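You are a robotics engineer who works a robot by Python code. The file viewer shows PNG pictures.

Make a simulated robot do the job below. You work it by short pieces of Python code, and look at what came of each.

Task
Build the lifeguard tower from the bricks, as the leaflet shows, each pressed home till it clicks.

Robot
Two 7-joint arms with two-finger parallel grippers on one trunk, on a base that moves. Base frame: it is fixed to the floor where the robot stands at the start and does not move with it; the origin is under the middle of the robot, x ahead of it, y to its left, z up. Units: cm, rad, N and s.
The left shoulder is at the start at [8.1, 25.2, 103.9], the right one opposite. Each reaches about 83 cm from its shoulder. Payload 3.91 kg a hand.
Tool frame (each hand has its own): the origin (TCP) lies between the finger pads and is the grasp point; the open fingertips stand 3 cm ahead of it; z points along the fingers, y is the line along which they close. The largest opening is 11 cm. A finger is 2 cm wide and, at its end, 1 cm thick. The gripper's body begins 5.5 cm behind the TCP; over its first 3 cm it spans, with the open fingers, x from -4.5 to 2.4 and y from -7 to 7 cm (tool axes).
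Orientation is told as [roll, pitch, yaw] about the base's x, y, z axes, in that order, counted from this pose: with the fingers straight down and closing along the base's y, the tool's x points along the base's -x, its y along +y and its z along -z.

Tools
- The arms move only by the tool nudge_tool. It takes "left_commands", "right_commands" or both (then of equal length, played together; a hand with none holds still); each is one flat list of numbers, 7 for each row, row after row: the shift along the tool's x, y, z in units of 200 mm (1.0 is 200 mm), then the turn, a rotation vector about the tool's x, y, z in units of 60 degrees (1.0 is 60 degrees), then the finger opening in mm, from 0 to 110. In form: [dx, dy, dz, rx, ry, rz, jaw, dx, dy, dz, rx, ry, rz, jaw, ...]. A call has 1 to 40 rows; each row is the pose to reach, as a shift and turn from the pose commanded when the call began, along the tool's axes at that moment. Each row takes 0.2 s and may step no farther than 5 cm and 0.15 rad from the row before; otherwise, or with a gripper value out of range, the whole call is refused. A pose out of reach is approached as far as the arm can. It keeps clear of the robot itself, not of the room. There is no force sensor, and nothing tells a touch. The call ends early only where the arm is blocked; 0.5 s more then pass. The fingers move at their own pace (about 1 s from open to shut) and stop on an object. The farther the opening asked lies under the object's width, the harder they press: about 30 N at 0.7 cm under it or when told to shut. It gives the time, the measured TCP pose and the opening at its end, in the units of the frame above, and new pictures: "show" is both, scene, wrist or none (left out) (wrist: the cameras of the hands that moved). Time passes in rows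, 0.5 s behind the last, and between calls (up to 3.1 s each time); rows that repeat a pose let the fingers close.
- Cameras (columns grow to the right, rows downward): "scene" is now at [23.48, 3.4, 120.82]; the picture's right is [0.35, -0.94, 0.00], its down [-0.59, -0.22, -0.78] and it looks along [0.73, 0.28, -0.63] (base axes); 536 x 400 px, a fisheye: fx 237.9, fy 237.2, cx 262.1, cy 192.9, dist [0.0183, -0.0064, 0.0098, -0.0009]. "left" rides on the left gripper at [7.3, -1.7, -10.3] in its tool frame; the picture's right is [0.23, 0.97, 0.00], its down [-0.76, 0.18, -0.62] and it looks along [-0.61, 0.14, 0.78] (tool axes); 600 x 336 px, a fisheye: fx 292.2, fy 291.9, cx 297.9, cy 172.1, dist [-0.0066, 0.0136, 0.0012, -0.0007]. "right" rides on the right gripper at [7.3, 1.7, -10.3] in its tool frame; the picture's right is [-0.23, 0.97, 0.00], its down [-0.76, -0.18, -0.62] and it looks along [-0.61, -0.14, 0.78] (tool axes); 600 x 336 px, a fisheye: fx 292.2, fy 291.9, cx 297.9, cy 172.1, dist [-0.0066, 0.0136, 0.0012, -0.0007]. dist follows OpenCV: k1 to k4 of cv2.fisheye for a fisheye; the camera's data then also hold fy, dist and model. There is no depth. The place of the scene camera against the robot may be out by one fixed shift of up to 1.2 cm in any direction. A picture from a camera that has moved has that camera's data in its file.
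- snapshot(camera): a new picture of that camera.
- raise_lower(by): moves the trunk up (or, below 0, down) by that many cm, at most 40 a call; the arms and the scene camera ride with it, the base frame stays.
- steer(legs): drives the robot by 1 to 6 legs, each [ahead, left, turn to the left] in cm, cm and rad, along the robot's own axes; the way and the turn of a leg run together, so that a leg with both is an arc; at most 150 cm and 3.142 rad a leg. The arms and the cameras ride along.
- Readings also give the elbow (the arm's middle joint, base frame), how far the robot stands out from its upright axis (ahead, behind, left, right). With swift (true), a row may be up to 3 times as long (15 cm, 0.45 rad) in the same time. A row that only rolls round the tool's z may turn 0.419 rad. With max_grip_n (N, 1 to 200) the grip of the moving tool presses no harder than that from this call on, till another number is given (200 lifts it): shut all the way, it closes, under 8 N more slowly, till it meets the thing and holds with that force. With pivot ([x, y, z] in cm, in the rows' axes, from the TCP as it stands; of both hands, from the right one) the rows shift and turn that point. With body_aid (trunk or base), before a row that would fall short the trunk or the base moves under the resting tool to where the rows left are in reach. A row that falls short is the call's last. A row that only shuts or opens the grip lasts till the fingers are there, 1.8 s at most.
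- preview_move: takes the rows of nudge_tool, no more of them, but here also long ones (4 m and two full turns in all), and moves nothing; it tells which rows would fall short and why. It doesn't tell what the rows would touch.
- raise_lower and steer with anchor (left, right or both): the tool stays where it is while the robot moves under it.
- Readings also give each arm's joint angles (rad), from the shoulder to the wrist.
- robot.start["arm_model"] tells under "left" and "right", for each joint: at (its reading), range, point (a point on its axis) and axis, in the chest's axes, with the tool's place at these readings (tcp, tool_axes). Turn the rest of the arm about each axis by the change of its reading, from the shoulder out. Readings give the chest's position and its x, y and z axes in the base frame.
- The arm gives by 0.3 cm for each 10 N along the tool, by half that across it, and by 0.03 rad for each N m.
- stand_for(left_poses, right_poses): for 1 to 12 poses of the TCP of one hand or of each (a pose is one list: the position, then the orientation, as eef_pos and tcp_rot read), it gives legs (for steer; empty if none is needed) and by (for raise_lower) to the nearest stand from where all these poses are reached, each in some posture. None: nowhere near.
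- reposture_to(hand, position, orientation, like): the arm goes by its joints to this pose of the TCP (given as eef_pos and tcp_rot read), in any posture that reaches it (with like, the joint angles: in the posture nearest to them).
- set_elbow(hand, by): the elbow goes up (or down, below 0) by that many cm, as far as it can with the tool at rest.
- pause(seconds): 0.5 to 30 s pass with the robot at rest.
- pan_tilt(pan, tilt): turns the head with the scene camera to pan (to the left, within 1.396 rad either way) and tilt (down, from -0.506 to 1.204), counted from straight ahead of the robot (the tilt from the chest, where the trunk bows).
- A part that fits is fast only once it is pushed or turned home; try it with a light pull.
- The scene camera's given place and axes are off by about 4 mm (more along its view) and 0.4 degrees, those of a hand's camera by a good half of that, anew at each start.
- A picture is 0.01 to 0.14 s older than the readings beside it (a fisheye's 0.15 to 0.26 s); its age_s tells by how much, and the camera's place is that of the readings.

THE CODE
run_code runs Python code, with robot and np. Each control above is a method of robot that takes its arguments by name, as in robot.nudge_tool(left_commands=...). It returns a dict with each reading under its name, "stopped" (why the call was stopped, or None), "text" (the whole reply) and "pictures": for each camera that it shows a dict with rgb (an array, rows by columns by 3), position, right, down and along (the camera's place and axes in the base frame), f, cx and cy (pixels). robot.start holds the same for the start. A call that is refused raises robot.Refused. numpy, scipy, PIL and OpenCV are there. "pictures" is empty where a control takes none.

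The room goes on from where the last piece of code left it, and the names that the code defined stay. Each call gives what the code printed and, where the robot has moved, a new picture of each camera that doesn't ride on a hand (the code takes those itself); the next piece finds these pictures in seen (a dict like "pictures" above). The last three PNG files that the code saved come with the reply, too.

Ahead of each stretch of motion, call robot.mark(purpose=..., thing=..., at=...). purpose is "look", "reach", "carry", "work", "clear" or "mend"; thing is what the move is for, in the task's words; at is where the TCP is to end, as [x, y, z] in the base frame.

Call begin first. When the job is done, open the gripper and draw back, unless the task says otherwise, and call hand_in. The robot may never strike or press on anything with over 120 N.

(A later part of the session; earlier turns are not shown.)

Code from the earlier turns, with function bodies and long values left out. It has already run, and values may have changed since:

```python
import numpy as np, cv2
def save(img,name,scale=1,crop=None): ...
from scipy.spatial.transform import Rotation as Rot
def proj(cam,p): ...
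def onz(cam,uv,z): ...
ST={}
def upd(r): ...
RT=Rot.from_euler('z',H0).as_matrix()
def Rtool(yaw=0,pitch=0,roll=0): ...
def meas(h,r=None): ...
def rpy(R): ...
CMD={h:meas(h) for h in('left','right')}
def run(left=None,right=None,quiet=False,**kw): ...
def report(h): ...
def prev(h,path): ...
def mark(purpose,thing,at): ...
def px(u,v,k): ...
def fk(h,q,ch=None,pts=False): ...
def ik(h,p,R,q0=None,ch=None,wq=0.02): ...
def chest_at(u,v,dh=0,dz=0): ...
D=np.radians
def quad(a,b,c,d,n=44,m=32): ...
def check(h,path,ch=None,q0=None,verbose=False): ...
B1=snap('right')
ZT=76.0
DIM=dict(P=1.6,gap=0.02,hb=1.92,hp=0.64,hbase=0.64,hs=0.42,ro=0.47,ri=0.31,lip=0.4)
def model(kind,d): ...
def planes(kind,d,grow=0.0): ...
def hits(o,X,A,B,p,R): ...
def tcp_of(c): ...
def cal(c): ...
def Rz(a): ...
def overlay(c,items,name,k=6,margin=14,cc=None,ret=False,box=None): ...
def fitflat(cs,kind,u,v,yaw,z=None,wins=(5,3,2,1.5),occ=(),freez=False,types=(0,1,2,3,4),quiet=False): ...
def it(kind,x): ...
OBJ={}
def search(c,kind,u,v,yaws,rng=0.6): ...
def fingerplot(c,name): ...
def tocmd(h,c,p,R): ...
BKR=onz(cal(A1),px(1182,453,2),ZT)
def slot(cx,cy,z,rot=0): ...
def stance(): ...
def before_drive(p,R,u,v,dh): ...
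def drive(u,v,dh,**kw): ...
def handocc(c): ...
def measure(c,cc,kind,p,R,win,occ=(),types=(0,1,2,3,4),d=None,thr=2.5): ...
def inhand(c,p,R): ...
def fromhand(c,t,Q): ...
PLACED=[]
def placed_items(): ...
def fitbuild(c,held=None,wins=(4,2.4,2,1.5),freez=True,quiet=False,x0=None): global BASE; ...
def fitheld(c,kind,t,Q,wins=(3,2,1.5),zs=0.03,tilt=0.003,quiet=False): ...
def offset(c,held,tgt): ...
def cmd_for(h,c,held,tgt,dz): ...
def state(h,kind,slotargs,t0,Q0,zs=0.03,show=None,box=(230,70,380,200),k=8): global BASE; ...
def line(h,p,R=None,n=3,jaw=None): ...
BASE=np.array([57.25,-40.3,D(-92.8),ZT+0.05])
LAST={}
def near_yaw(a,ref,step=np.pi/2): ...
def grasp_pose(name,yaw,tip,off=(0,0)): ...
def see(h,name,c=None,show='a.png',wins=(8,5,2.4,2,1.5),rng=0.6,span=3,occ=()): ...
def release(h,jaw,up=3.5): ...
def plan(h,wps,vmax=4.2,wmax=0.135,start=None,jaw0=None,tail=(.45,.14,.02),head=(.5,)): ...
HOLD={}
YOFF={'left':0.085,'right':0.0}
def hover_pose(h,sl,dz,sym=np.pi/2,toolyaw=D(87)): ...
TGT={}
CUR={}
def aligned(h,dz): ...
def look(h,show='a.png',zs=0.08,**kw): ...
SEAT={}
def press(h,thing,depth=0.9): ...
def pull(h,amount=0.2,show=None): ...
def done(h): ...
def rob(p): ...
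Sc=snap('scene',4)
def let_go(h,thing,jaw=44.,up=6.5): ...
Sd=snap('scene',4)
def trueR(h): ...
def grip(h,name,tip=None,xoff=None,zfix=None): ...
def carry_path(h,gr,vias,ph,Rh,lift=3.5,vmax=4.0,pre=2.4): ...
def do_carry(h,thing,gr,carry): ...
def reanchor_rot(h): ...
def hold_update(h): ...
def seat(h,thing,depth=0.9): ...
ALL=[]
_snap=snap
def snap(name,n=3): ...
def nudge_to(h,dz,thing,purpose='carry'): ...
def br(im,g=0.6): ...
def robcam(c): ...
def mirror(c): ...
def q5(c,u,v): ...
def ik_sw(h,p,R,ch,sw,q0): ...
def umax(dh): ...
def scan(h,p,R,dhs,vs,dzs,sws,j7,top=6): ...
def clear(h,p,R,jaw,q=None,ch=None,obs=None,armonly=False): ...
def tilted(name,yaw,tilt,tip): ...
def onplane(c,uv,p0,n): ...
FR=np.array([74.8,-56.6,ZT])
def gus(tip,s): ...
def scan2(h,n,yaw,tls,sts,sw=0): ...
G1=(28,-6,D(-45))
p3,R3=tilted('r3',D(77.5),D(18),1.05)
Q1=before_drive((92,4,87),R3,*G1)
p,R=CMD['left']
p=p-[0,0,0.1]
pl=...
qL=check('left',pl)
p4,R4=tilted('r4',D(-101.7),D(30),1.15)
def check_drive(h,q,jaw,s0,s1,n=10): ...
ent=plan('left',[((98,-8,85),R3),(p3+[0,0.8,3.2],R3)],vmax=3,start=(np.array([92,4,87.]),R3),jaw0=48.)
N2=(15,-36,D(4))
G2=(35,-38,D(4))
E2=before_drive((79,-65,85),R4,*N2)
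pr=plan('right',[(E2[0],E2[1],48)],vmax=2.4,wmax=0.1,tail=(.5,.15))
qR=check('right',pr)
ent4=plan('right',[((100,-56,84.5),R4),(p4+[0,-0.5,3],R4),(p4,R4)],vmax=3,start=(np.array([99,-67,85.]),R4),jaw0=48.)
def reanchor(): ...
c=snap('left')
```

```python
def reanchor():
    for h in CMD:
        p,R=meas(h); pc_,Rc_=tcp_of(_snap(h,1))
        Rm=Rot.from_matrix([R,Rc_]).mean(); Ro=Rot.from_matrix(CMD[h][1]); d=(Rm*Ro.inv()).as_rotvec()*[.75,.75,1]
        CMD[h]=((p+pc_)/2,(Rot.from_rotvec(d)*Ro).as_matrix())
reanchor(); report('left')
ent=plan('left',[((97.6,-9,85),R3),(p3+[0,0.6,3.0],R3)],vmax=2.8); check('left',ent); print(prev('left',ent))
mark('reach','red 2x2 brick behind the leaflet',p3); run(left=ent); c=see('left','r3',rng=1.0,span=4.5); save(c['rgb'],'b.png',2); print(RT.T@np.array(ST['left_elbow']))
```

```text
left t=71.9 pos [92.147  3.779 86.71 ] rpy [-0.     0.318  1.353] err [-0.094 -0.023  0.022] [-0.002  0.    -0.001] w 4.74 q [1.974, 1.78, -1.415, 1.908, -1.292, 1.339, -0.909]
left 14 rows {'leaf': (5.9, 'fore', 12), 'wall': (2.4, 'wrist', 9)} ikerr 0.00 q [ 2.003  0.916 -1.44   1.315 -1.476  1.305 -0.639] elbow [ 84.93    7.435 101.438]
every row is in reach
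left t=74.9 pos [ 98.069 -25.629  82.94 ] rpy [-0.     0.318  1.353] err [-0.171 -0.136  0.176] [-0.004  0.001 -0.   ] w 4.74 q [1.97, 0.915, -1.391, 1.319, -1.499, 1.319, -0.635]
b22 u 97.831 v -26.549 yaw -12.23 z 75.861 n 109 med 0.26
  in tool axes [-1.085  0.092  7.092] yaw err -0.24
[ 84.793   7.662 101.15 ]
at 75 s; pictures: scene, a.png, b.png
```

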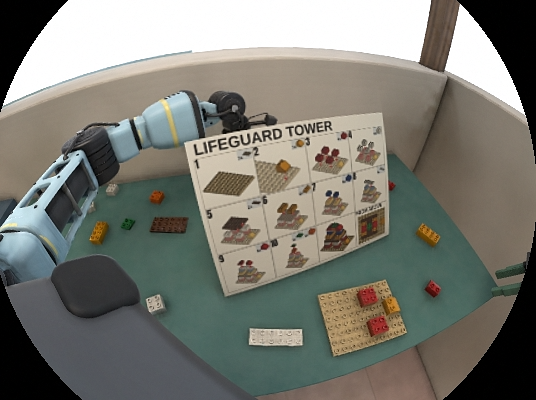

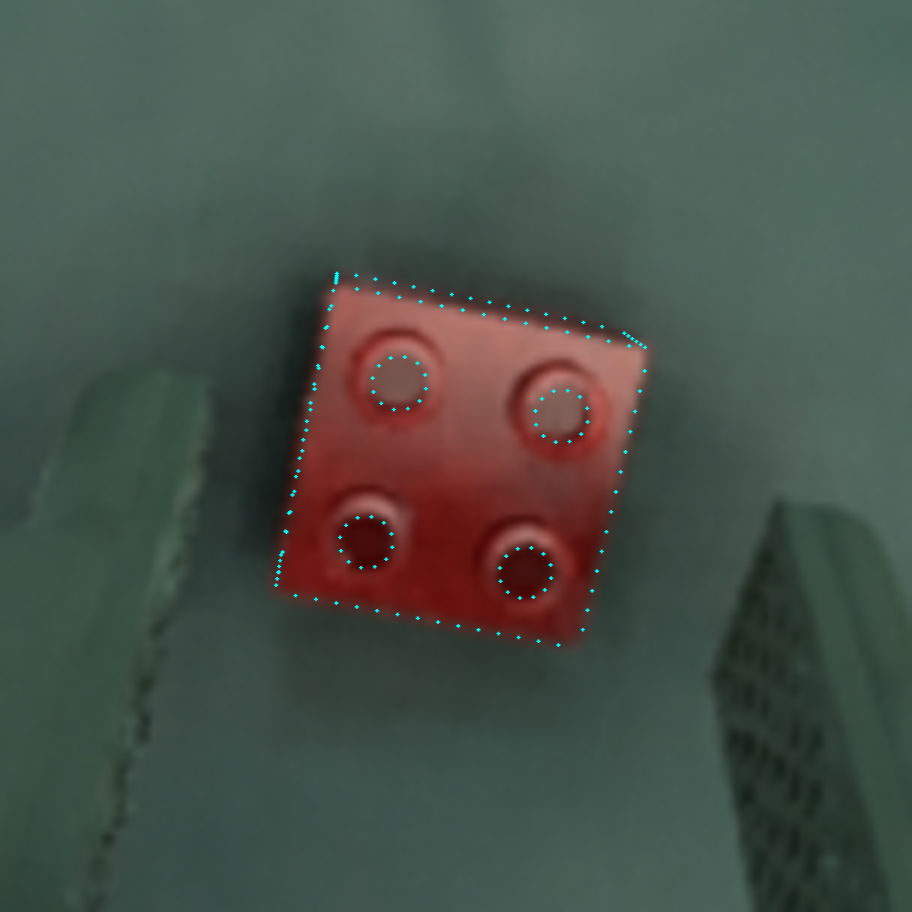

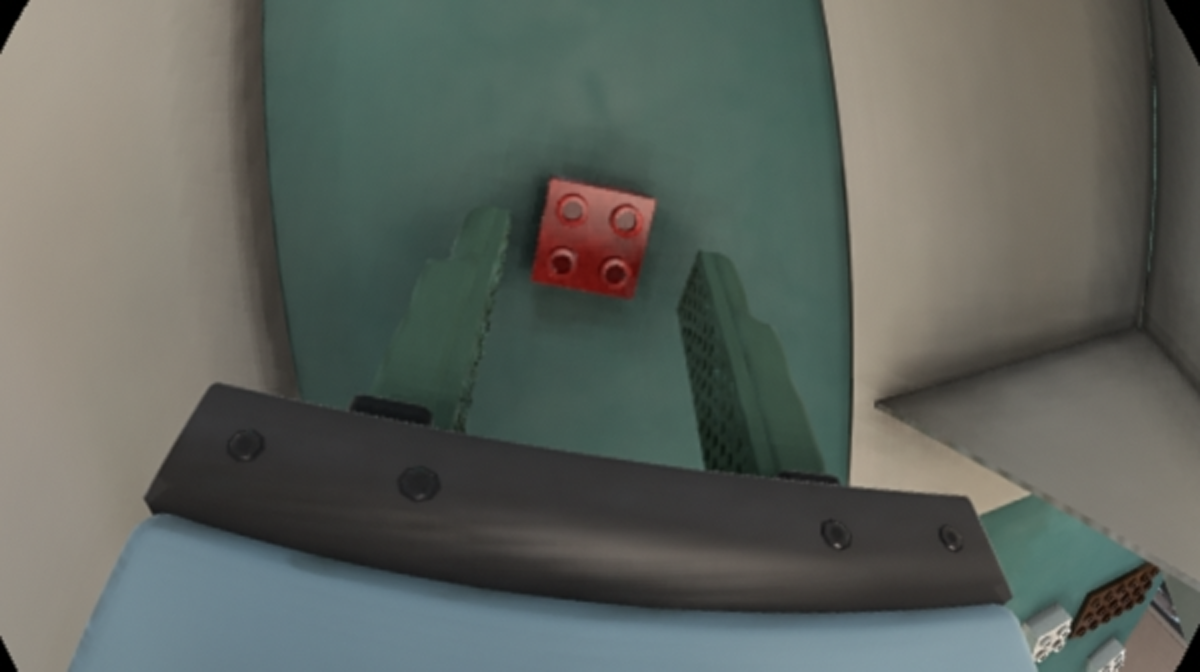

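```python
def take(h,name,p,R,thing,c=None,vmax=1.6,show='a.png'):
    """from the hover picture: down to the true tool pose p,R, close, and measure the part in the hand at rest"""
    c=c or LAST[h]; kind,x=OBJ[name]; pa,Ra=tcp_of(c); pc,Rc=CMD[h]
    dy=rpy(R)[2]-rpy(Ra)[2]; dy=(dy+np.pi)%(2*np.pi)-np.pi
    pn=p-R[:,1]*YOFF[h]+(pc-pa); Rn=Rz(dy)@Rot.from_rotvec(Ra[:,1]*(rpy(R)[1]-rpy(Ra)[1])*(abs(rpy(R)[1]-rpy(Ra)[1])>0.015)).as_matrix()@Rc
    path=plan(h,[(pn,Rn)],vmax=vmax,tail=(.45,.1)); mark('reach',thing,p)
    run(**{h:path+[(pn,Rn,0.)]}); return gripped(h,name,show)
def gripped(h,name,show='a.png'):
    c=snap(h); LAST[h]=c; kind,x=OBJ[name]; t,Q=inhand(c,x[[0,1,3]],Rz(x[2])); t[1]=YOFF[h]
    k=np.argmax(abs(Q[1])); a=Q[:,k]*np.sign(Q[1,k]); Q=Rot.from_rotvec(np.cross(a,[0,1,0])).as_matrix()@Q
    print('  expected',t); t,_=fitheld(c,kind,t,Q,wins=(6,4,2.4,2,1.5),zs=0.3,quiet=True); t,Q2=fitheld(c,kind,t,Q,wins=(2,1.5,1.5),zs=0.3)
    HOLD[h]=(name,kind,t,Q)
    if show: overlay(c,[(kind,*fromhand(c,t,Q2))],show,6,40)
    return c
p3,R3=tilted('r3',near_yaw(OBJ['r3'][1][2],D(77)),D(18),1.05)
c=take('left','r3',p3,R3,'red 2x2 brick behind the leaflet')
```

```text
left t=76.6 pos [ 98.106 -25.924  79.59 ] rpy [-0.     0.318  1.353] err [-0.041 -0.03  -0.003] [-0.004  0.001 -0.004] w 3.04 q [1.943, 0.895, -1.438, 1.295, -1.496, 1.246, -0.649]
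  expected [-0.47   0.085  3.793]
held b22 n 143 rms 0.49 t [-0.594  0.13   3.776] d [ 0.009  0.    -0.018  0.001  0.001 -0.007]
at 77 s; pictures: scene, a.png
```

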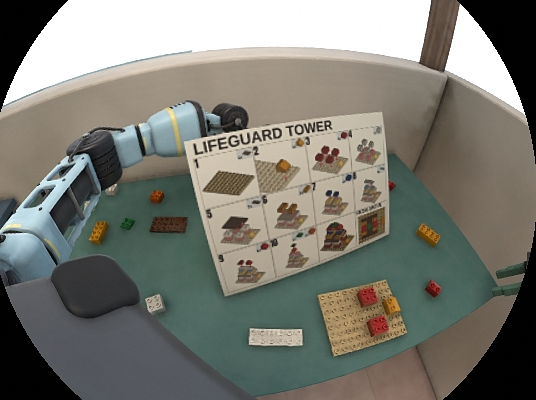

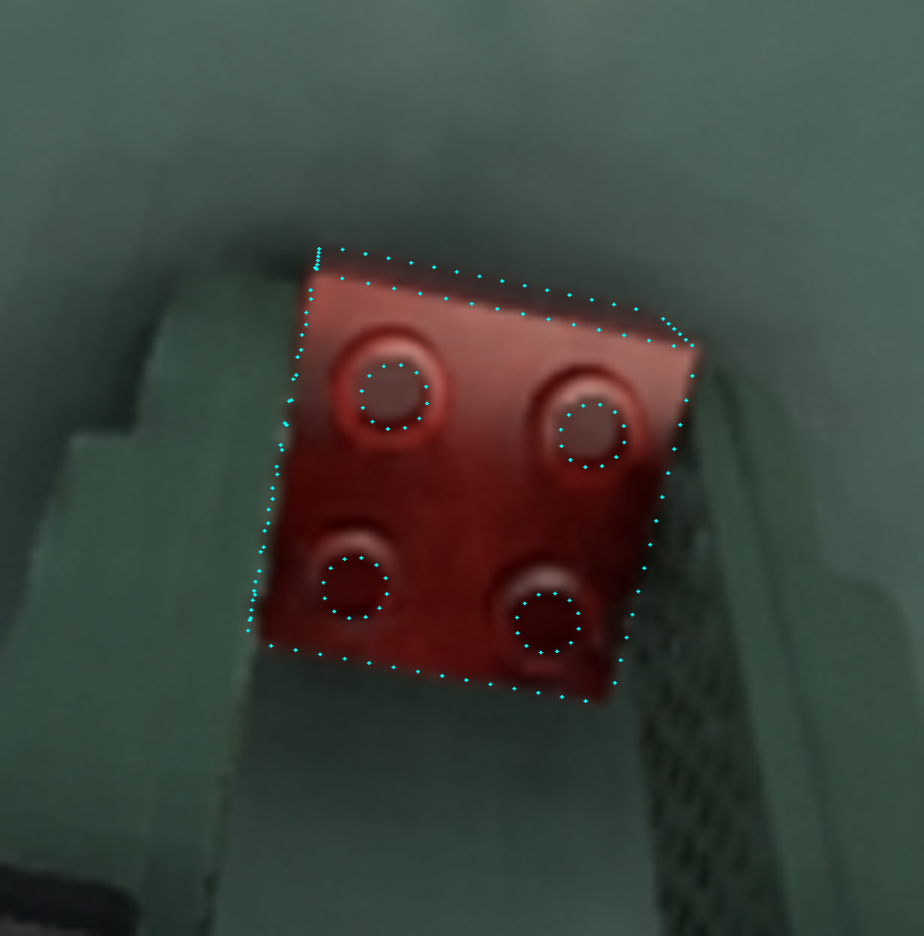

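```python
p,R=CMD['left']; pre=np.array([80,8,87.])
ex=plan('left',[(p+[0,0.8,3.2],R),((97.4,-9,85),R),((91,4,86.5),R),(pre,R)],vmax=3.4,tail=(.5,.15)); qL=check('left',ex); print(prev('left',ex))
check_drive('left',qL,30,stance(),N2); check_drive('right',np.array(ST['right_joint angles']),48,stance(),N2)
mark('carry','red 2x2 brick',pre); run(left=ex)
```

```text
left 16 rows {'leaf': (6.0, 'fore', 0), 'wall': (2.5, 'wrist', 0)} ikerr 0.00 q [ 1.985  2.142 -1.453  2.339 -1.288  1.277 -0.845] elbow [ 61.766  37.571 107.346]
every row is in reach
drive left {'leaf': (13.0, 'cam', np.float64(0.0)), 'wall': (21.0, 'wrist', np.float64(0.0)), 'table': (np.float64(5.1), 'chest', np.float64(0.0))} end [38.1 12.4 86.4]
drive right {'leaf': (6.2, 'fing', np.float64(1.0)), 'wall': (7.0, 'elbow', np.float64(1.0)), 'table': (np.float64(5.1), 'chest', np.float64(0.0))} end [ 78.4 -65.   84.1]
left t=80.2 pos [79.819  7.905 87.07 ] rpy [-0.     0.318  1.353] err [-0.181 -0.095  0.07 ] [-0.004  0.001 -0.004] w 3.04 q [1.976, 2.145, -1.445, 2.344, -1.279, 1.271, -0.85]
at 80 s; pictures: scene
```

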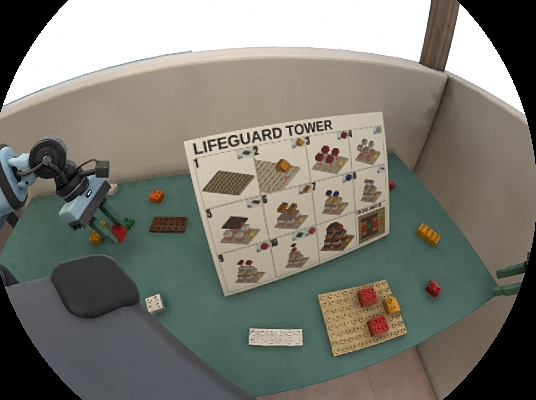

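```python
mark('carry','red 2x2 brick',(38,12,87)); drive(*N2); reanchor(); upd(robot.pan_tilt(pan=-0.05,tilt=0.8)); report('left'); report('right')
ph,Rh=hover_pose('left',(2,2,0,0),0.46+0.7,toolyaw=D(87)); print(ph,rpy(Rh),TGT)
carry=plan('left',[((52,-18,86),Rh),(ph+[0,0.3,2.4],Rh),(ph,Rh)],vmax=4); check('left',carry); print(prev('left',carry))
```

```text
stance 14.305650151821782 -34.991840102139264 1.754257566432413 t 83.8 out [66.5, 31.5, 61.1, 57.7]
left t=85.2 pos [39.172 12.359 87.04 ] rpy [0.001 0.319 2.169] err [-0.064 -0.103  0.031] [-0.001 -0.001 -0.002] w 3.04 q [1.976, 2.145, -1.443, 2.346, -1.279, 1.271, -0.848]
right t=85.2 pos [ 76.879 -66.336  85.02 ] rpy [ 0.     0.526 -1.813] err [-0.019 -0.074 -0.049] [ 0.001 -0.001  0.001] w 4.81 q [1.993, 0.97, -1.41, 1.351, -1.234, 1.272, -0.984]
[ 54.215 -34.468  81.586] [0.    0.319 1.52 ] {'left': (2, 2, 0, 1.5707963267948966)}
left 16 rows {'leaf': (11.9, 'body', 14), 'wall': (46.8, 'wrist', 12)} ikerr 0.00 q [ 1.966  0.413 -1.528  2.047 -1.728  1.302 -0.031] elbow [52.206  2.232 98.608]
every row is in reach
at 85 s; pictures: scene
```

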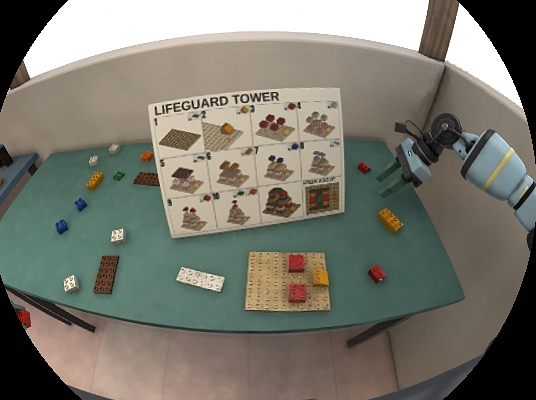

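```python
def look(h,show='a.png',zs=0.3,box=(200,30,420,220),k=5.5):
    name,kind,t,Q=HOLD[h]; c,held,tg=state(h,kind,TGT[h],t,Q,zs=zs,show=show,box=box,k=k); LAST[h]=c; CUR[h]=(c,held,tg); CUR[h+'cmd']=CMD[h]; return offset(c,held,tg)
def give(R,over):
    """sideways part of the arm's give when it presses straight down by 'over' cm"""
    z=R[:,2]; C=0.015*np.eye(3)+0.015*np.outer(z,z); d=C@[0,0,-1.]; d=d/-d[2]*over; d[2]=0; return d
BIAS={'left':0.02,'right':0.0}
def press(h,thing,depth=0.9):
    p,R=aligned(h,0); ax=-R[:,0]*[1,1,0]; p=p+BIAS[h]*ax/np.linalg.norm(ax); SEAT[h]=(p,R); z=np.array([0,0,1.])
    hs=[0.62,0.42,0.1]+list(np.arange(-0.3,-depth+0.1,-0.4))+[-depth,-depth-0.02]
    mark('work',thing,p); run(**{h:[(p+z*d+give(R,max(0,0.2-d) if d>-depth+.05 else depth),R,0.) for d in hs]}); return look(h)
def pull(h,amount=0.22,show=None):
    p,R=SEAT[h]; c,held,tg=CUR[h]; slip=HOLD[h][2][2]-held[0][2]
    q=p+[0,0,amount-(slip if slip>0.08 else 0)]; p0,R=CMD[h]
    run(**{h:[(p0+(q-p0)*s,R,0.) for s in(0.6,0.97,1)]}); return look(h,show=show)
mark('carry','red 2x2 brick',ph); run(left=carry); o=look('left'); hold_update('left')
o=nudge_to('left',0.68,'red 2x2 brick')
```

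```text
left t=88.6 pos [ 54.203 -34.666  81.57 ] rpy [-0.002  0.319  1.523] err [-0.012 -0.199 -0.016] [-0.001 -0.002  0.003] w 3.04 q [1.946, 0.408, -1.506, 2.047, -1.74, 1.323, -0.03]
  off [0.065 0.215 1.425] rot [0.003 0.002 0.007] held [-0.543  0.11   3.703] base [ 57.025 -40.224  75.755] -92.83 tcp-cmd [ 0.069  0.037 -0.079] w 3.04
  off [-0.061 -0.025  0.76 ] rot [ 0.003  0.001 -0.003] held [-0.55   0.106  3.707] base [ 57.022 -40.096  75.903] -92.83 tcp-cmd [-0.     0.137  0.155] w 3.04
at 89 s; pictures: scene, a.png
```

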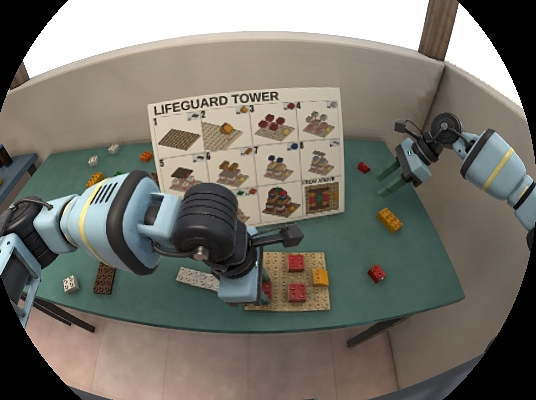

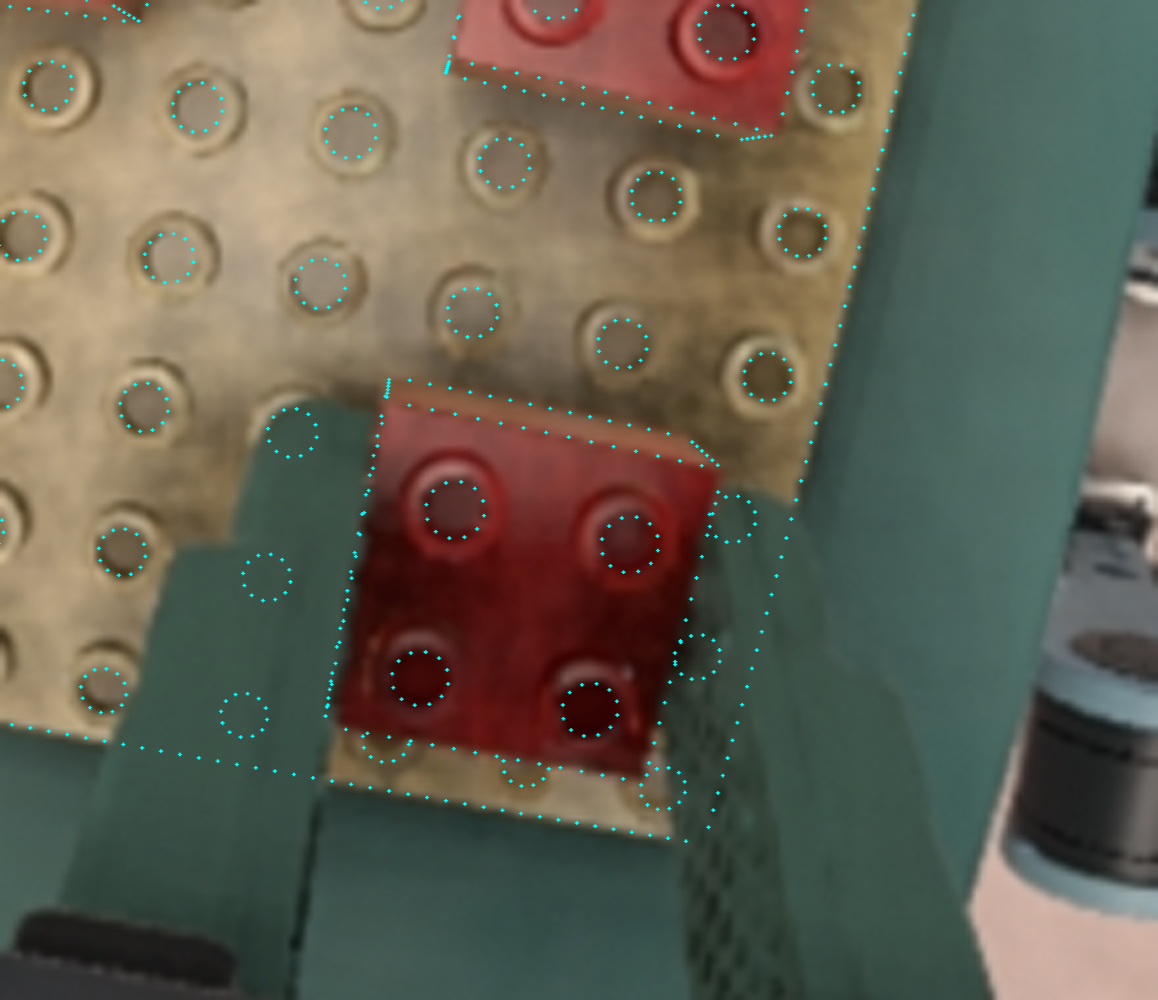

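```python
seat('left','red 2x2 brick')
```

```text
left t=90.8 pos [ 54.126 -34.759  80.4  ] rpy [-0.003  0.32   1.512] err [-0.072  0.02   1.239] [-0.002 -0.003 -0.004] w 3.04 q [1.922, 0.403, -1.524, 2.033, -1.768, 1.307, -0.045]
  off [-0.022  0.019 -0.037] rot [ 0.001 -0.003 -0.002] held [-0.54   0.105  3.692] base [ 57.119 -40.306  75.996] -92.88 tcp-cmd [0.075 0.081 1.114] w 3.04
left t=91.6 pos [ 54.023 -34.662  80.59 ] rpy [0.001 0.316 1.513] err [-0.182 -0.024  0.289] [ 0.003  0.001 -0.004] w 3.04 q [1.925, 0.407, -1.52, 2.042, -1.763, 1.314, -0.04]
  off [-0.027  0.275  0.033] rot [0.004 0.001 0.002] held [-0.54   0.104  3.696] base [ 57.021 -40.31   76.05 ] -93.17 tcp-cmd [0.016 0.196 0.102] w 3.04
SEATED ('r3', 'b22', 2, 2, 0, 1.5707963267948966)
at 92 s; pictures: scene, a.png
```

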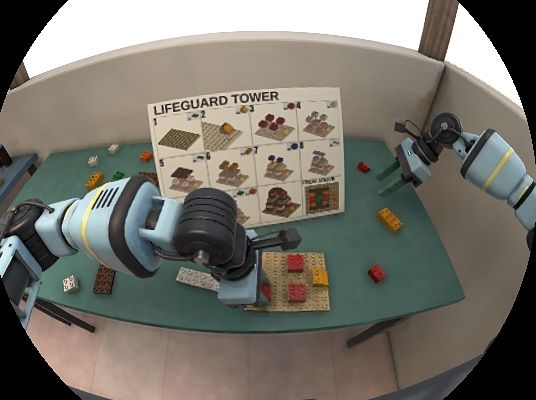

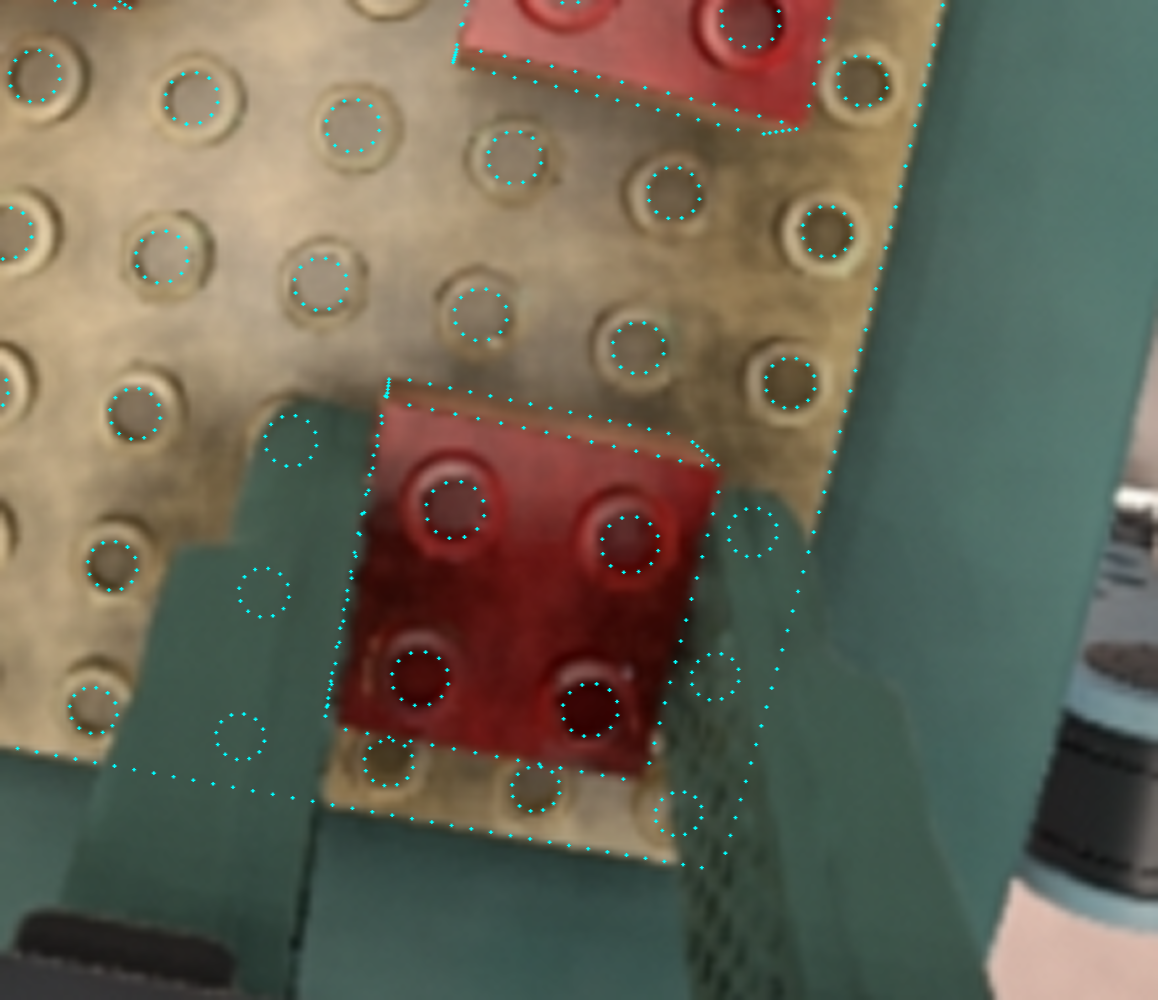

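```python
ca,cb=ALL[-2],ALL[-1]; cn=snap('left')
def norm(c): a=c['rgb'].astype(np.float32); return a*100/a.mean()
box=(200,20,420,220)
save(np.hstack([ca['rgb'][20:220,200:420],cn['rgb'][20:220,200:420]]),'a.png',3.2)
save(np.clip(128+3*(norm(cn)-norm(ca)),0,255).astype(np.uint8),'b.png',2)
for c in(ALL[-4],ca,cn):
    held=fitheld(c,'b22',*HOLD['left'][2:],zs=0.3,quiet=True); pl_keep=PLACED[:]; PLACED[:]=[x for x in PLACED if x[0]!='r3']
    for x0 in(np.array([57.1,-40.2,D(-92.8),75.9]),np.array([57.1,-40.1,D(-92.8),75.7])):
        xb=fitbuild(c,('b22',*fromhand(c,*held)),wins=(5,3,2.4,2,1.5,1.5),x0=x0); B0=BASE; BASE=xb; print('   ',offset(c,held,slot(2,2,0,np.pi/2))[0],tcp_of(c)[0]); BASE=B0
    PLACED[:]=pl_keep
```

```text
build u 57.022 v -40.095 yaw -92.83 z 75.902 n 726 med 0.39
    [-0.061 -0.024  0.755] [ 54.144 -34.543  80.996]
build u 57.022 v -40.096 yaw -92.83 z 75.903 n 726 med 0.38
    [-0.061 -0.024  0.753] [ 54.144 -34.543  80.996]
build u 57.119 v -40.306 yaw -92.88 z 75.996 n 706 med 0.36
    [-0.021  0.019 -0.037] [ 54.272 -34.698  80.276]
build u 57.119 v -40.307 yaw -92.87 z 75.997 n 707 med 0.35
    [-0.021  0.02  -0.038] [ 54.272 -34.698  80.276]
build u 57.049 v -40.038 yaw -92.92 z 76.107 n 710 med 0.37
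    [-0.022  0.018 -0.03 ] [ 54.221 -34.442  80.404]
build u 57.118 v -40.052 yaw -92.89 z 75.935 n 537 med 0.29
    [-0.088  0.03   0.141] [ 54.221 -34.442  80.404]
at 92 s; pictures: a.png, b.png
```

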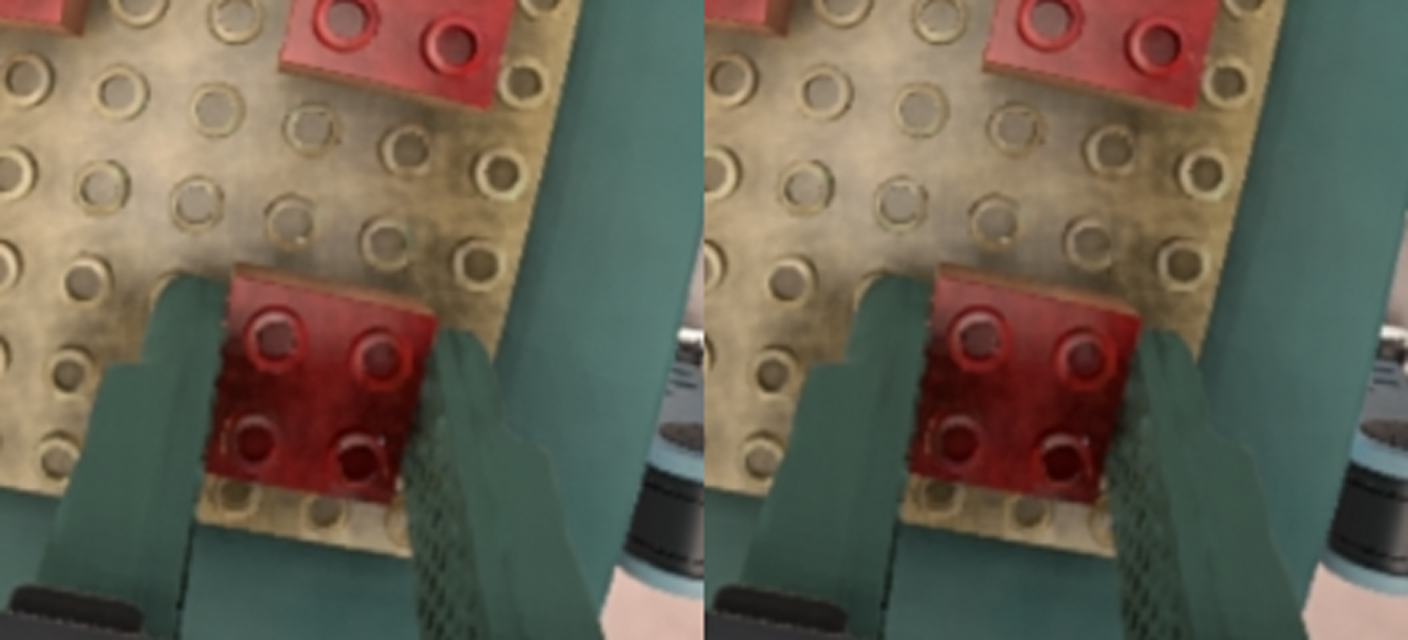

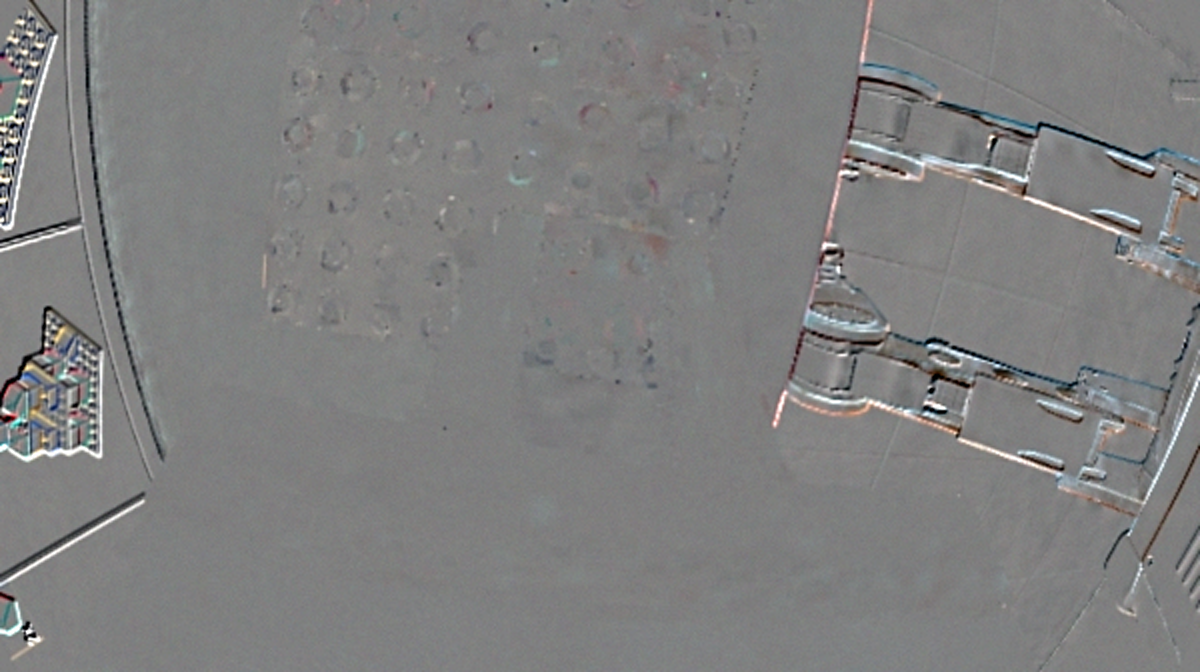

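```python
_fitbuild=fitbuild
def fitbuild(c,held=None,wins=(2.4,2,1.5,1.5),freez=True,quiet=False,x0=None,rng=0.6):
    global BASE
    cc=cal(c); x=BASE.copy() if x0 is None else x0.copy(); keep=BASE; BASE=x.copy()
    items=[it('base',x)]+placed_items(); Xs=[];Ts=[]
    for j,(k,p,R) in enumerate(items):
        Mo=model(k,DIM); X=p+Mo[:,:3]@R.T; vw=cc['position']-X
        ok=(np.maximum((Mo[:,6:9]@R.T*vw).sum(1),(Mo[:,9:12]@R.T*vw).sum(1))>0)&np.isin(Mo[:,12],(0,3))
        occ=handocc(c)+[(*planes(k2,DIM,-0.05),p2,R2) for j2,(k2,p2,R2) in enumerate(items) if j2!=j and j2>0]
        if held is not None: occ.append((*planes(held[0],DIM,0.2),held[1],held[2]))
        for A,B,po,Ro in occ: ok&=~hits(cc['position'],X,A,B,po,Ro)
        Xs.append(X[ok]); Ts.append(Mo[ok,3:6]@R.T)
    BASE=keep; X=np.vstack(Xs); T_=np.vstack(Ts); uv=proj(cc,X); ok=(uv[:,0]>8)&(uv[:,0]<c['rgb'].shape[1]-8)&(uv[:,1]>8)&(uv[:,1]<c['rgb'].shape[0]-8); X,T_,uv=X[ok],T_[ok],uv[ok]
    im=cv2.GaussianBlur(c['rgb'].astype(np.float32),(0,0),0.9); gx=cv2.Sobel(im,cv2.CV_32F,1,0)/8; gy=cv2.Sobel(im,cv2.CV_32F,0,1)/8
    tg=proj(cc,X+0.01*T_)-uv; tg/=np.linalg.norm(tg,axis=1,keepdims=True)+1e-12
    g=np.arange(-rng,rng+.01,.075); dd=np.stack(np.meshgrid(g,g,[-0.2,0,0.2],indexing='ij'),-1).reshape(-1,3)
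    Q=proj(cc,X[None]+dd[:,None]).astype(np.float32)
    a=cv2.remap(gx,Q[...,0],Q[...,1],cv2.INTER_LINEAR)*(-tg[None,:,1,None])+cv2.remap(gy,Q[...,0],Q[...,1],cv2.INTER_LINEAR)*tg[None,:,0,None]
    sc=np.minimum(np.linalg.norm(a,axis=2),15).mean(1); x[[0,1,3]]+=dd[sc.argmax()]
    return _fitbuild(c,held,wins,freez,quiet,x)
PLACED.pop(); BASE=np.array([57.1,-40.3,D(-92.85),75.95]); o=look('left',show=None); done('left')
def release_rows(h,jaw):
    p,R=CMD[h]; ps=SEAT[h][0]; q=np.array([p[0],p[1],ps[2]+0.02]); return [(q,R,0.),(q,R,jaw)]
rel=release_rows('left',44.); p,R,_=rel[-1]
yw=near_yaw(OBJ['w1'][1][2],D(100)); gw,Rw=grasp_pose('w1',yw,0.85)
pl=plan('left',[(p-3.5*R[:,2],R,44),((52.5,-12,86),Rtool(D(100),D(8)),48),(gw+[0,0,5.5],Rw,50)],vmax=4,start=(p,R),jaw0=44.)
qL=check('left',pl); print(prev('left',rel+pl))
G2=(35,-36.8,stance()[2]); qR=np.array(ST['right_joint angles'])
check_drive('left',qL,50,stance(),G2); check_drive('right',qR,48,stance(),G2)
p4,R4=tilted('r4',D(-101.7),D(35),1.25); s0=CMD['right'][0]+[G2[0]-stance()[0],G2[1]-stance()[1],0]; print(s0)
ent4=plan('right',[((99.8,-58,83.8),R4),(p4+[0.1,-1.2,2.4],R4),(p4,R4)],vmax=3,start=(s0,CMD['right'][1]),jaw0=48.); check('right',ent4,chest_at(*G2),qR,verbose=True)
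```

```text
off [-0.02   0.017 -0.027] rot [ 0.004  0.001 -0.002] held [-0.542  0.106  3.696] base [ 57.048 -40.037  76.108] -92.93 tcp-cmd [0.016 0.196 0.102] w 3.04
left 15 rows {'leaf': (11.9, 'body', 0), 'wall': (46.8, 'wrist', 0)} ikerr 0.00 q [ 2.025  1.517 -1.446  2.157 -1.578  1.572 -0.378] elbow [ 25.066  23.771 104.194]
every row is in reach
drive left {'leaf': (10.8, 'cam', np.float64(1.0)), 'wall': (28.4, 'cam', np.float64(1.0)), 'table': (np.float64(8.4), 'chest', np.float64(1.0))} end [72.8  6.7 84.5]
drive right {'leaf': (7.5, 'fing', np.float64(0.2)), 'wall': (5.0, 'elbow', np.float64(1.0)), 'table': (np.float64(8.4), 'chest', np.float64(1.0))} end [ 97.2 -68.3  84.4]
[ 97.596 -68.048  85.069]
0 [ 98.109 -66.68   84.975] [ 2.005  0.93  -1.406  1.329 -1.232  1.27  -0.974] 0.0 {'leaf': (11.3, 'fing'), 'wall': (5.2, 'body')}
1 [ 98.975 -63.899  84.69 ] [ 1.998  0.875 -1.404  1.311 -1.23   1.242 -0.958] 0.0 {'leaf': (9.2, 'fing'), 'wall': (4.4, 'body')}
2 [ 99.566 -61.061  84.298] [ 1.988  0.824 -1.403  1.302 -1.231  1.21  -0.939] 0.0 {'leaf': (7.4, 'fing'), 'wall': (3.8, 'body')}
3 [ 99.799 -58.183  83.831] [ 1.975  0.78  -1.404  1.306 -1.234  1.172 -0.916] 0.0 {'leaf': (5.5, 'fing'), 'wall': (3.6, 'body')}
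4 [ 99.667 -55.296  83.369] [ 1.974  0.739 -1.417  1.328 -1.26   1.137 -0.858] 0.0 {'leaf': (4.6, 'fing'), 'wall': (3.7, 'body')}
5 [ 99.382 -52.449  82.762] [ 1.971  0.697 -1.433  1.35  -1.291  1.1   -0.798] 0.0 {'leaf': (4.1, 'fing'), 'wall': (4.0, 'body')}
6 [ 99.146 -50.076  81.234] [ 1.953  0.655 -1.451  1.353 -1.321  1.057 -0.761] 0.0 {'leaf': (3.0, 'wrist'), 'wall': (4.3, 'body')}
7 [ 99.105 -49.581  80.016] [ 1.935  0.642 -1.458  1.345 -1.331  1.036 -0.763] 0.0 {'leaf': (2.6, 'fing'), 'wall': (4.3, 'body')}
8 [ 99.094 -49.459  79.624] [ 1.929  0.639 -1.46   1.342 -1.333  1.03  -0.765] 0.0 {'leaf': (2.5, 'fing'), 'wall': (4.3, 'body')}
9 [ 99.093 -49.443  79.568] [ 1.928  0.638 -1.46   1.341 -1.334  1.029 -0.766] 0.0 {'leaf': (2.5, 'fing'), 'wall': (4.3, 'body')}
right 10 rows {'leaf': (2.5, 'fing', 8), 'wall': (3.6, 'body', 3)} ikerr 0.00 q [ 1.928  0.638 -1.46   1.341 -1.334  1.029 -0.766] elbow [ 72.094 -78.315  97.737]
at 92 s; pictures: scene
```

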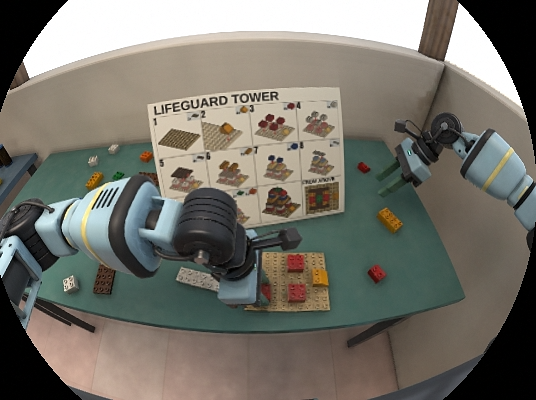

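```python
mark('clear','red 2x2 brick',pl[-1][0]); run(left=rel+pl); c=see('left','w1',show=None)
mark('reach','red 2x2 brick behind the leaflet',s0); drive(*G2); reanchor(); report('right')
c=snap('right'); LAST['right']=c; save(c['rgb'],'a.png',2)
for n in('rs2','bk','r4'):
    kind,x=OBJ[n]; print(n,x[:2],proj(cal(c),x[[0,1,3]]))
```

```text
left t=95.3 pos [52.011  8.803 85.37 ] rpy [0.001 0.004 2.156] err [-0.042  0.005  0.159] [-0.004 -0.001 -0.004] w 4.92 q [1.955, 1.518, -1.375, 2.159, -1.576, 1.574, -0.382]
b22 u 51.976 v 8.934 yaw 33.77 z 75.861 n 148 med 0.22
  in tool axes [-0.032 -0.065  9.547] yaw err -0.15
stance 34.36989309440995 -36.230167660098274 2.6136942591286485 t 97.3 out [66.6, 31.4, 65.0, 57.7]
right t=97.3 pos [ 97.497 -67.499  84.97 ] rpy [-0.001  0.521 -1.808] err [ 0.055 -0.031 -0.039] [-0.002  0.001  0.001] w 4.81 q [1.99, 0.969, -1.412, 1.349, -1.234, 1.269, -0.986]
rs2 [ 91.498 -67.391] [237.773 173.46 ]
bk [100.43  -59.955] [301.602  35.895]
r4 [ 99.378 -48.066] [232.9   -64.236]
at 97 s; pictures: scene, a.png
```

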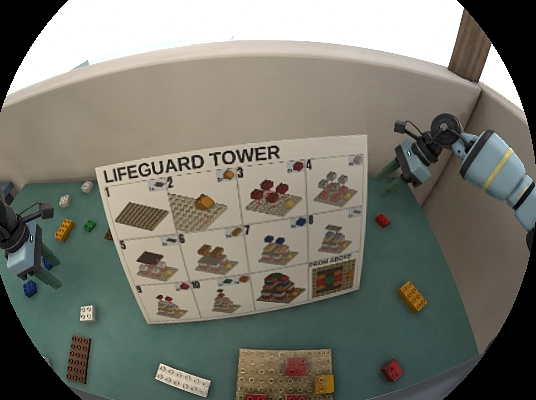

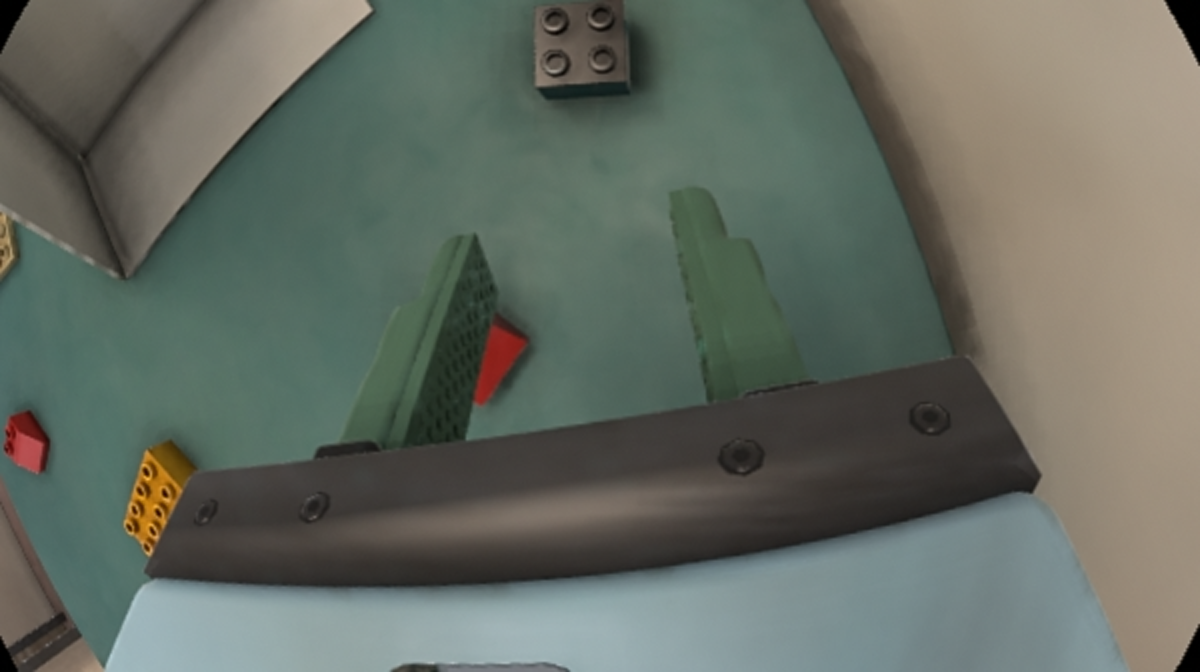

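```python
cc=cal(c); print('foot corner',onz(cc,px(373,10,2),ZT+.2),BKR,'front corner',onz(cc,px(127,278,2),ZT+.2),FR)
x=OBJ['bk'][1]; fitflat(c,'b22',*search(c,'b22',x[0],x[1],x[2]+D(np.arange(-6,7,2)),1.0),wins=(2.4,2,1.5))
ent4=plan('right',[((99.6,-58.5,83.8),R4),(p4+[0.1,-1.6,2.5],R4)],vmax=2.4); check('right',ent4); print(prev('right',ent4))
mark('reach','red 2x2 brick behind the leaflet',p4); run(right=ent4); c=see('right','r4',rng=1.2,span=6); save(c['rgb'],'b.png',2); print(RT.T@np.array(ST['right_elbow']))
```

```text
foot corner [ 93.244 -52.51   76.061] [ 93.5   -54.175  75.861] front corner [ 74.427 -55.815  76.061] [ 74.8   -56.6    75.861]
b22 u 100.091 v -59.131 yaw -23.24 z 75.861 n 124 med 0.25
right 10 rows {'leaf': (3.4, 'wrist', 8), 'wall': (3.8, 'body', 3)} ikerr 0.00 q [ 1.946  0.686 -1.447  1.351 -1.305  1.067 -0.786] elbow [ 71.576 -79.151  99.338]
every row is in reach
right t=99.6 pos [ 99.099 -50.953  82.17 ] rpy [-0.003  0.612 -1.775] err [-0.094  0.089  0.102] [0.002 0.002 0.001] w 4.81 q [1.95, 0.688, -1.449, 1.353, -1.302, 1.068, -0.784]
b22 u 99.018 v -47.590 yaw -11.55 z 75.861 n 118 med 0.34
  in tool axes [-0.809 -0.884  7.064] yaw err -0.41
[ 71.612 -79.036  99.33 ]
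at 100 s; pictures: scene, a.png, b.png
```

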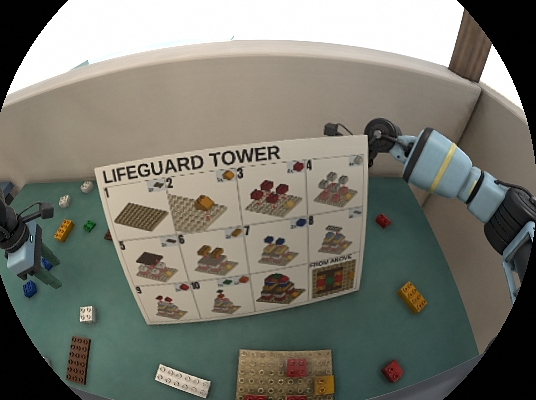

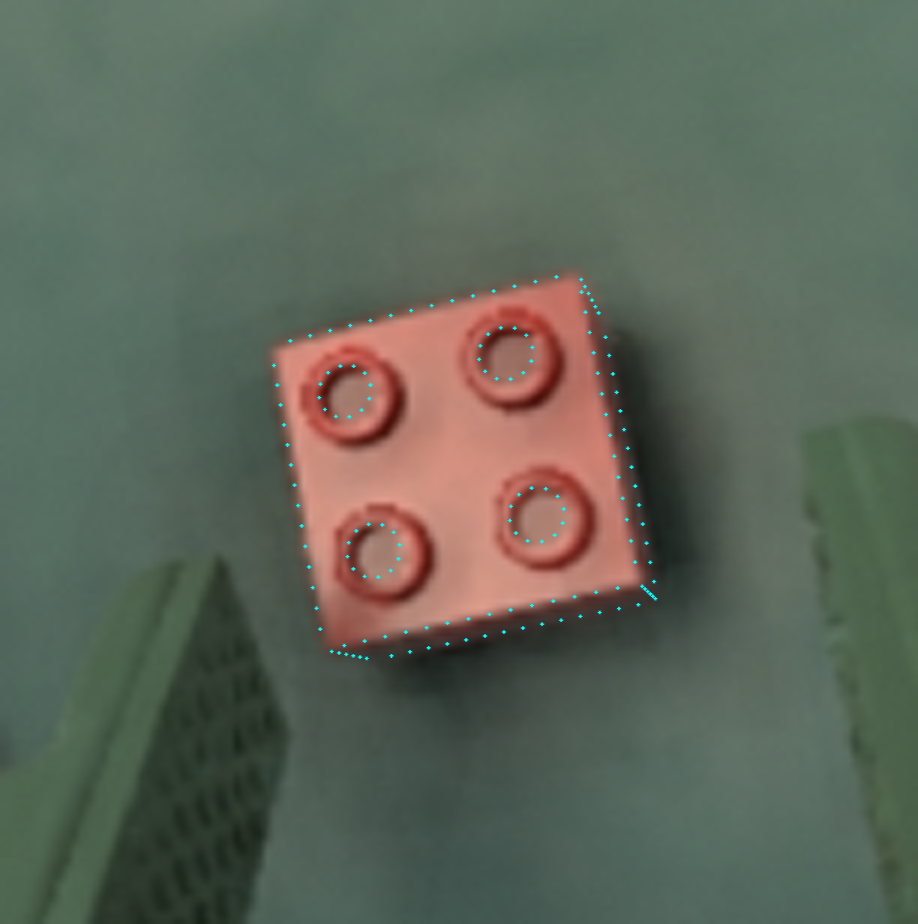

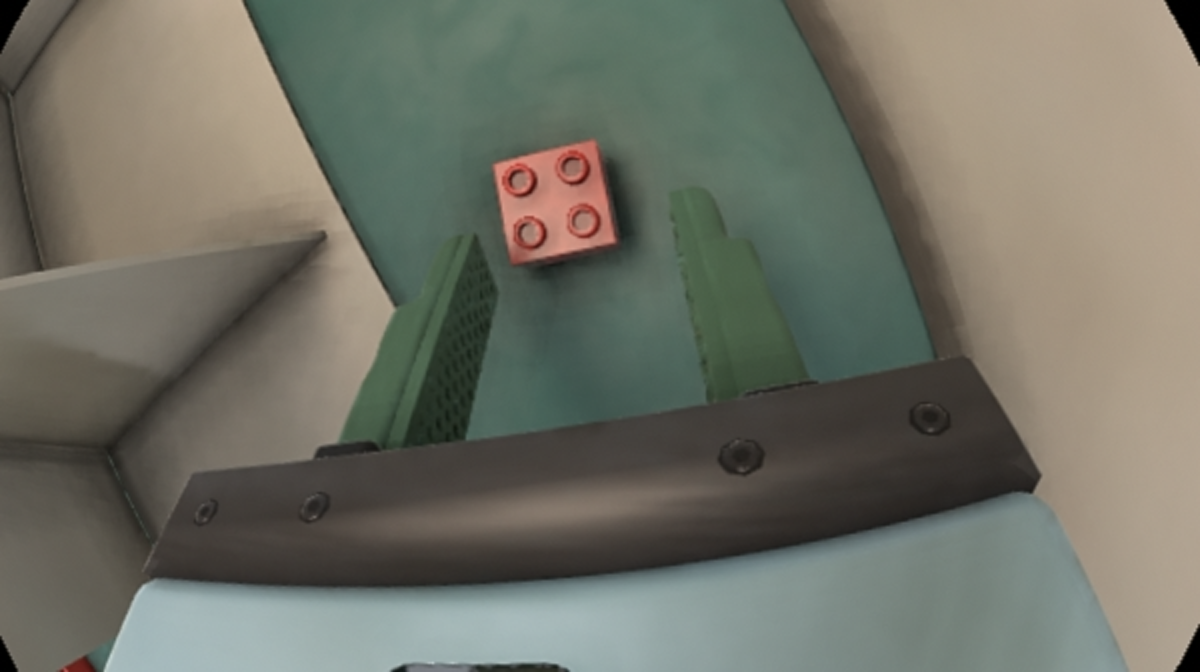

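```python
YOFF['right']=-0.12
p4,R4=tilted('r4',near_yaw(OBJ['r4'][1][2],D(-101)),D(35),1.25); print(p4)
q,e=ik('right',p4,R4); print(clear('right',p4,R4,48,q))
Se=snap('scene'); save(Se['rgb'],'c.png',7,(310,100,450,200))
c=take('right','r4',p4,R4,'red 2x2 brick behind the leaflet')
Sf=snap('scene'); save(np.vstack([Se['rgb'][100:200,310:450],Sf['rgb'][100:200,310:450]]),'c.png',5)
```

```text
[ 98.736 -48.967  79.568]
{'leaf': (2.2, 'fing'), 'wall': (4.7, 'body')}
right t=101.3 pos [ 98.914 -48.868  79.6  ] rpy [-0.005  0.61  -1.767] err [0.07  0.086 0.079] [-0.     0.004  0.002] w 3.05 q [1.911, 0.642, -1.461, 1.339, -1.332, 1.025, -0.778]
  expected [-0.939 -0.12   3.745]
held b22 n 98 rms 0.45 t [-1.102 -0.136  4.032] d [-0.005  0.001  0.01  -0.001 -0.    -0.   ]
at 101 s; pictures: scene, a.png, c.png
```

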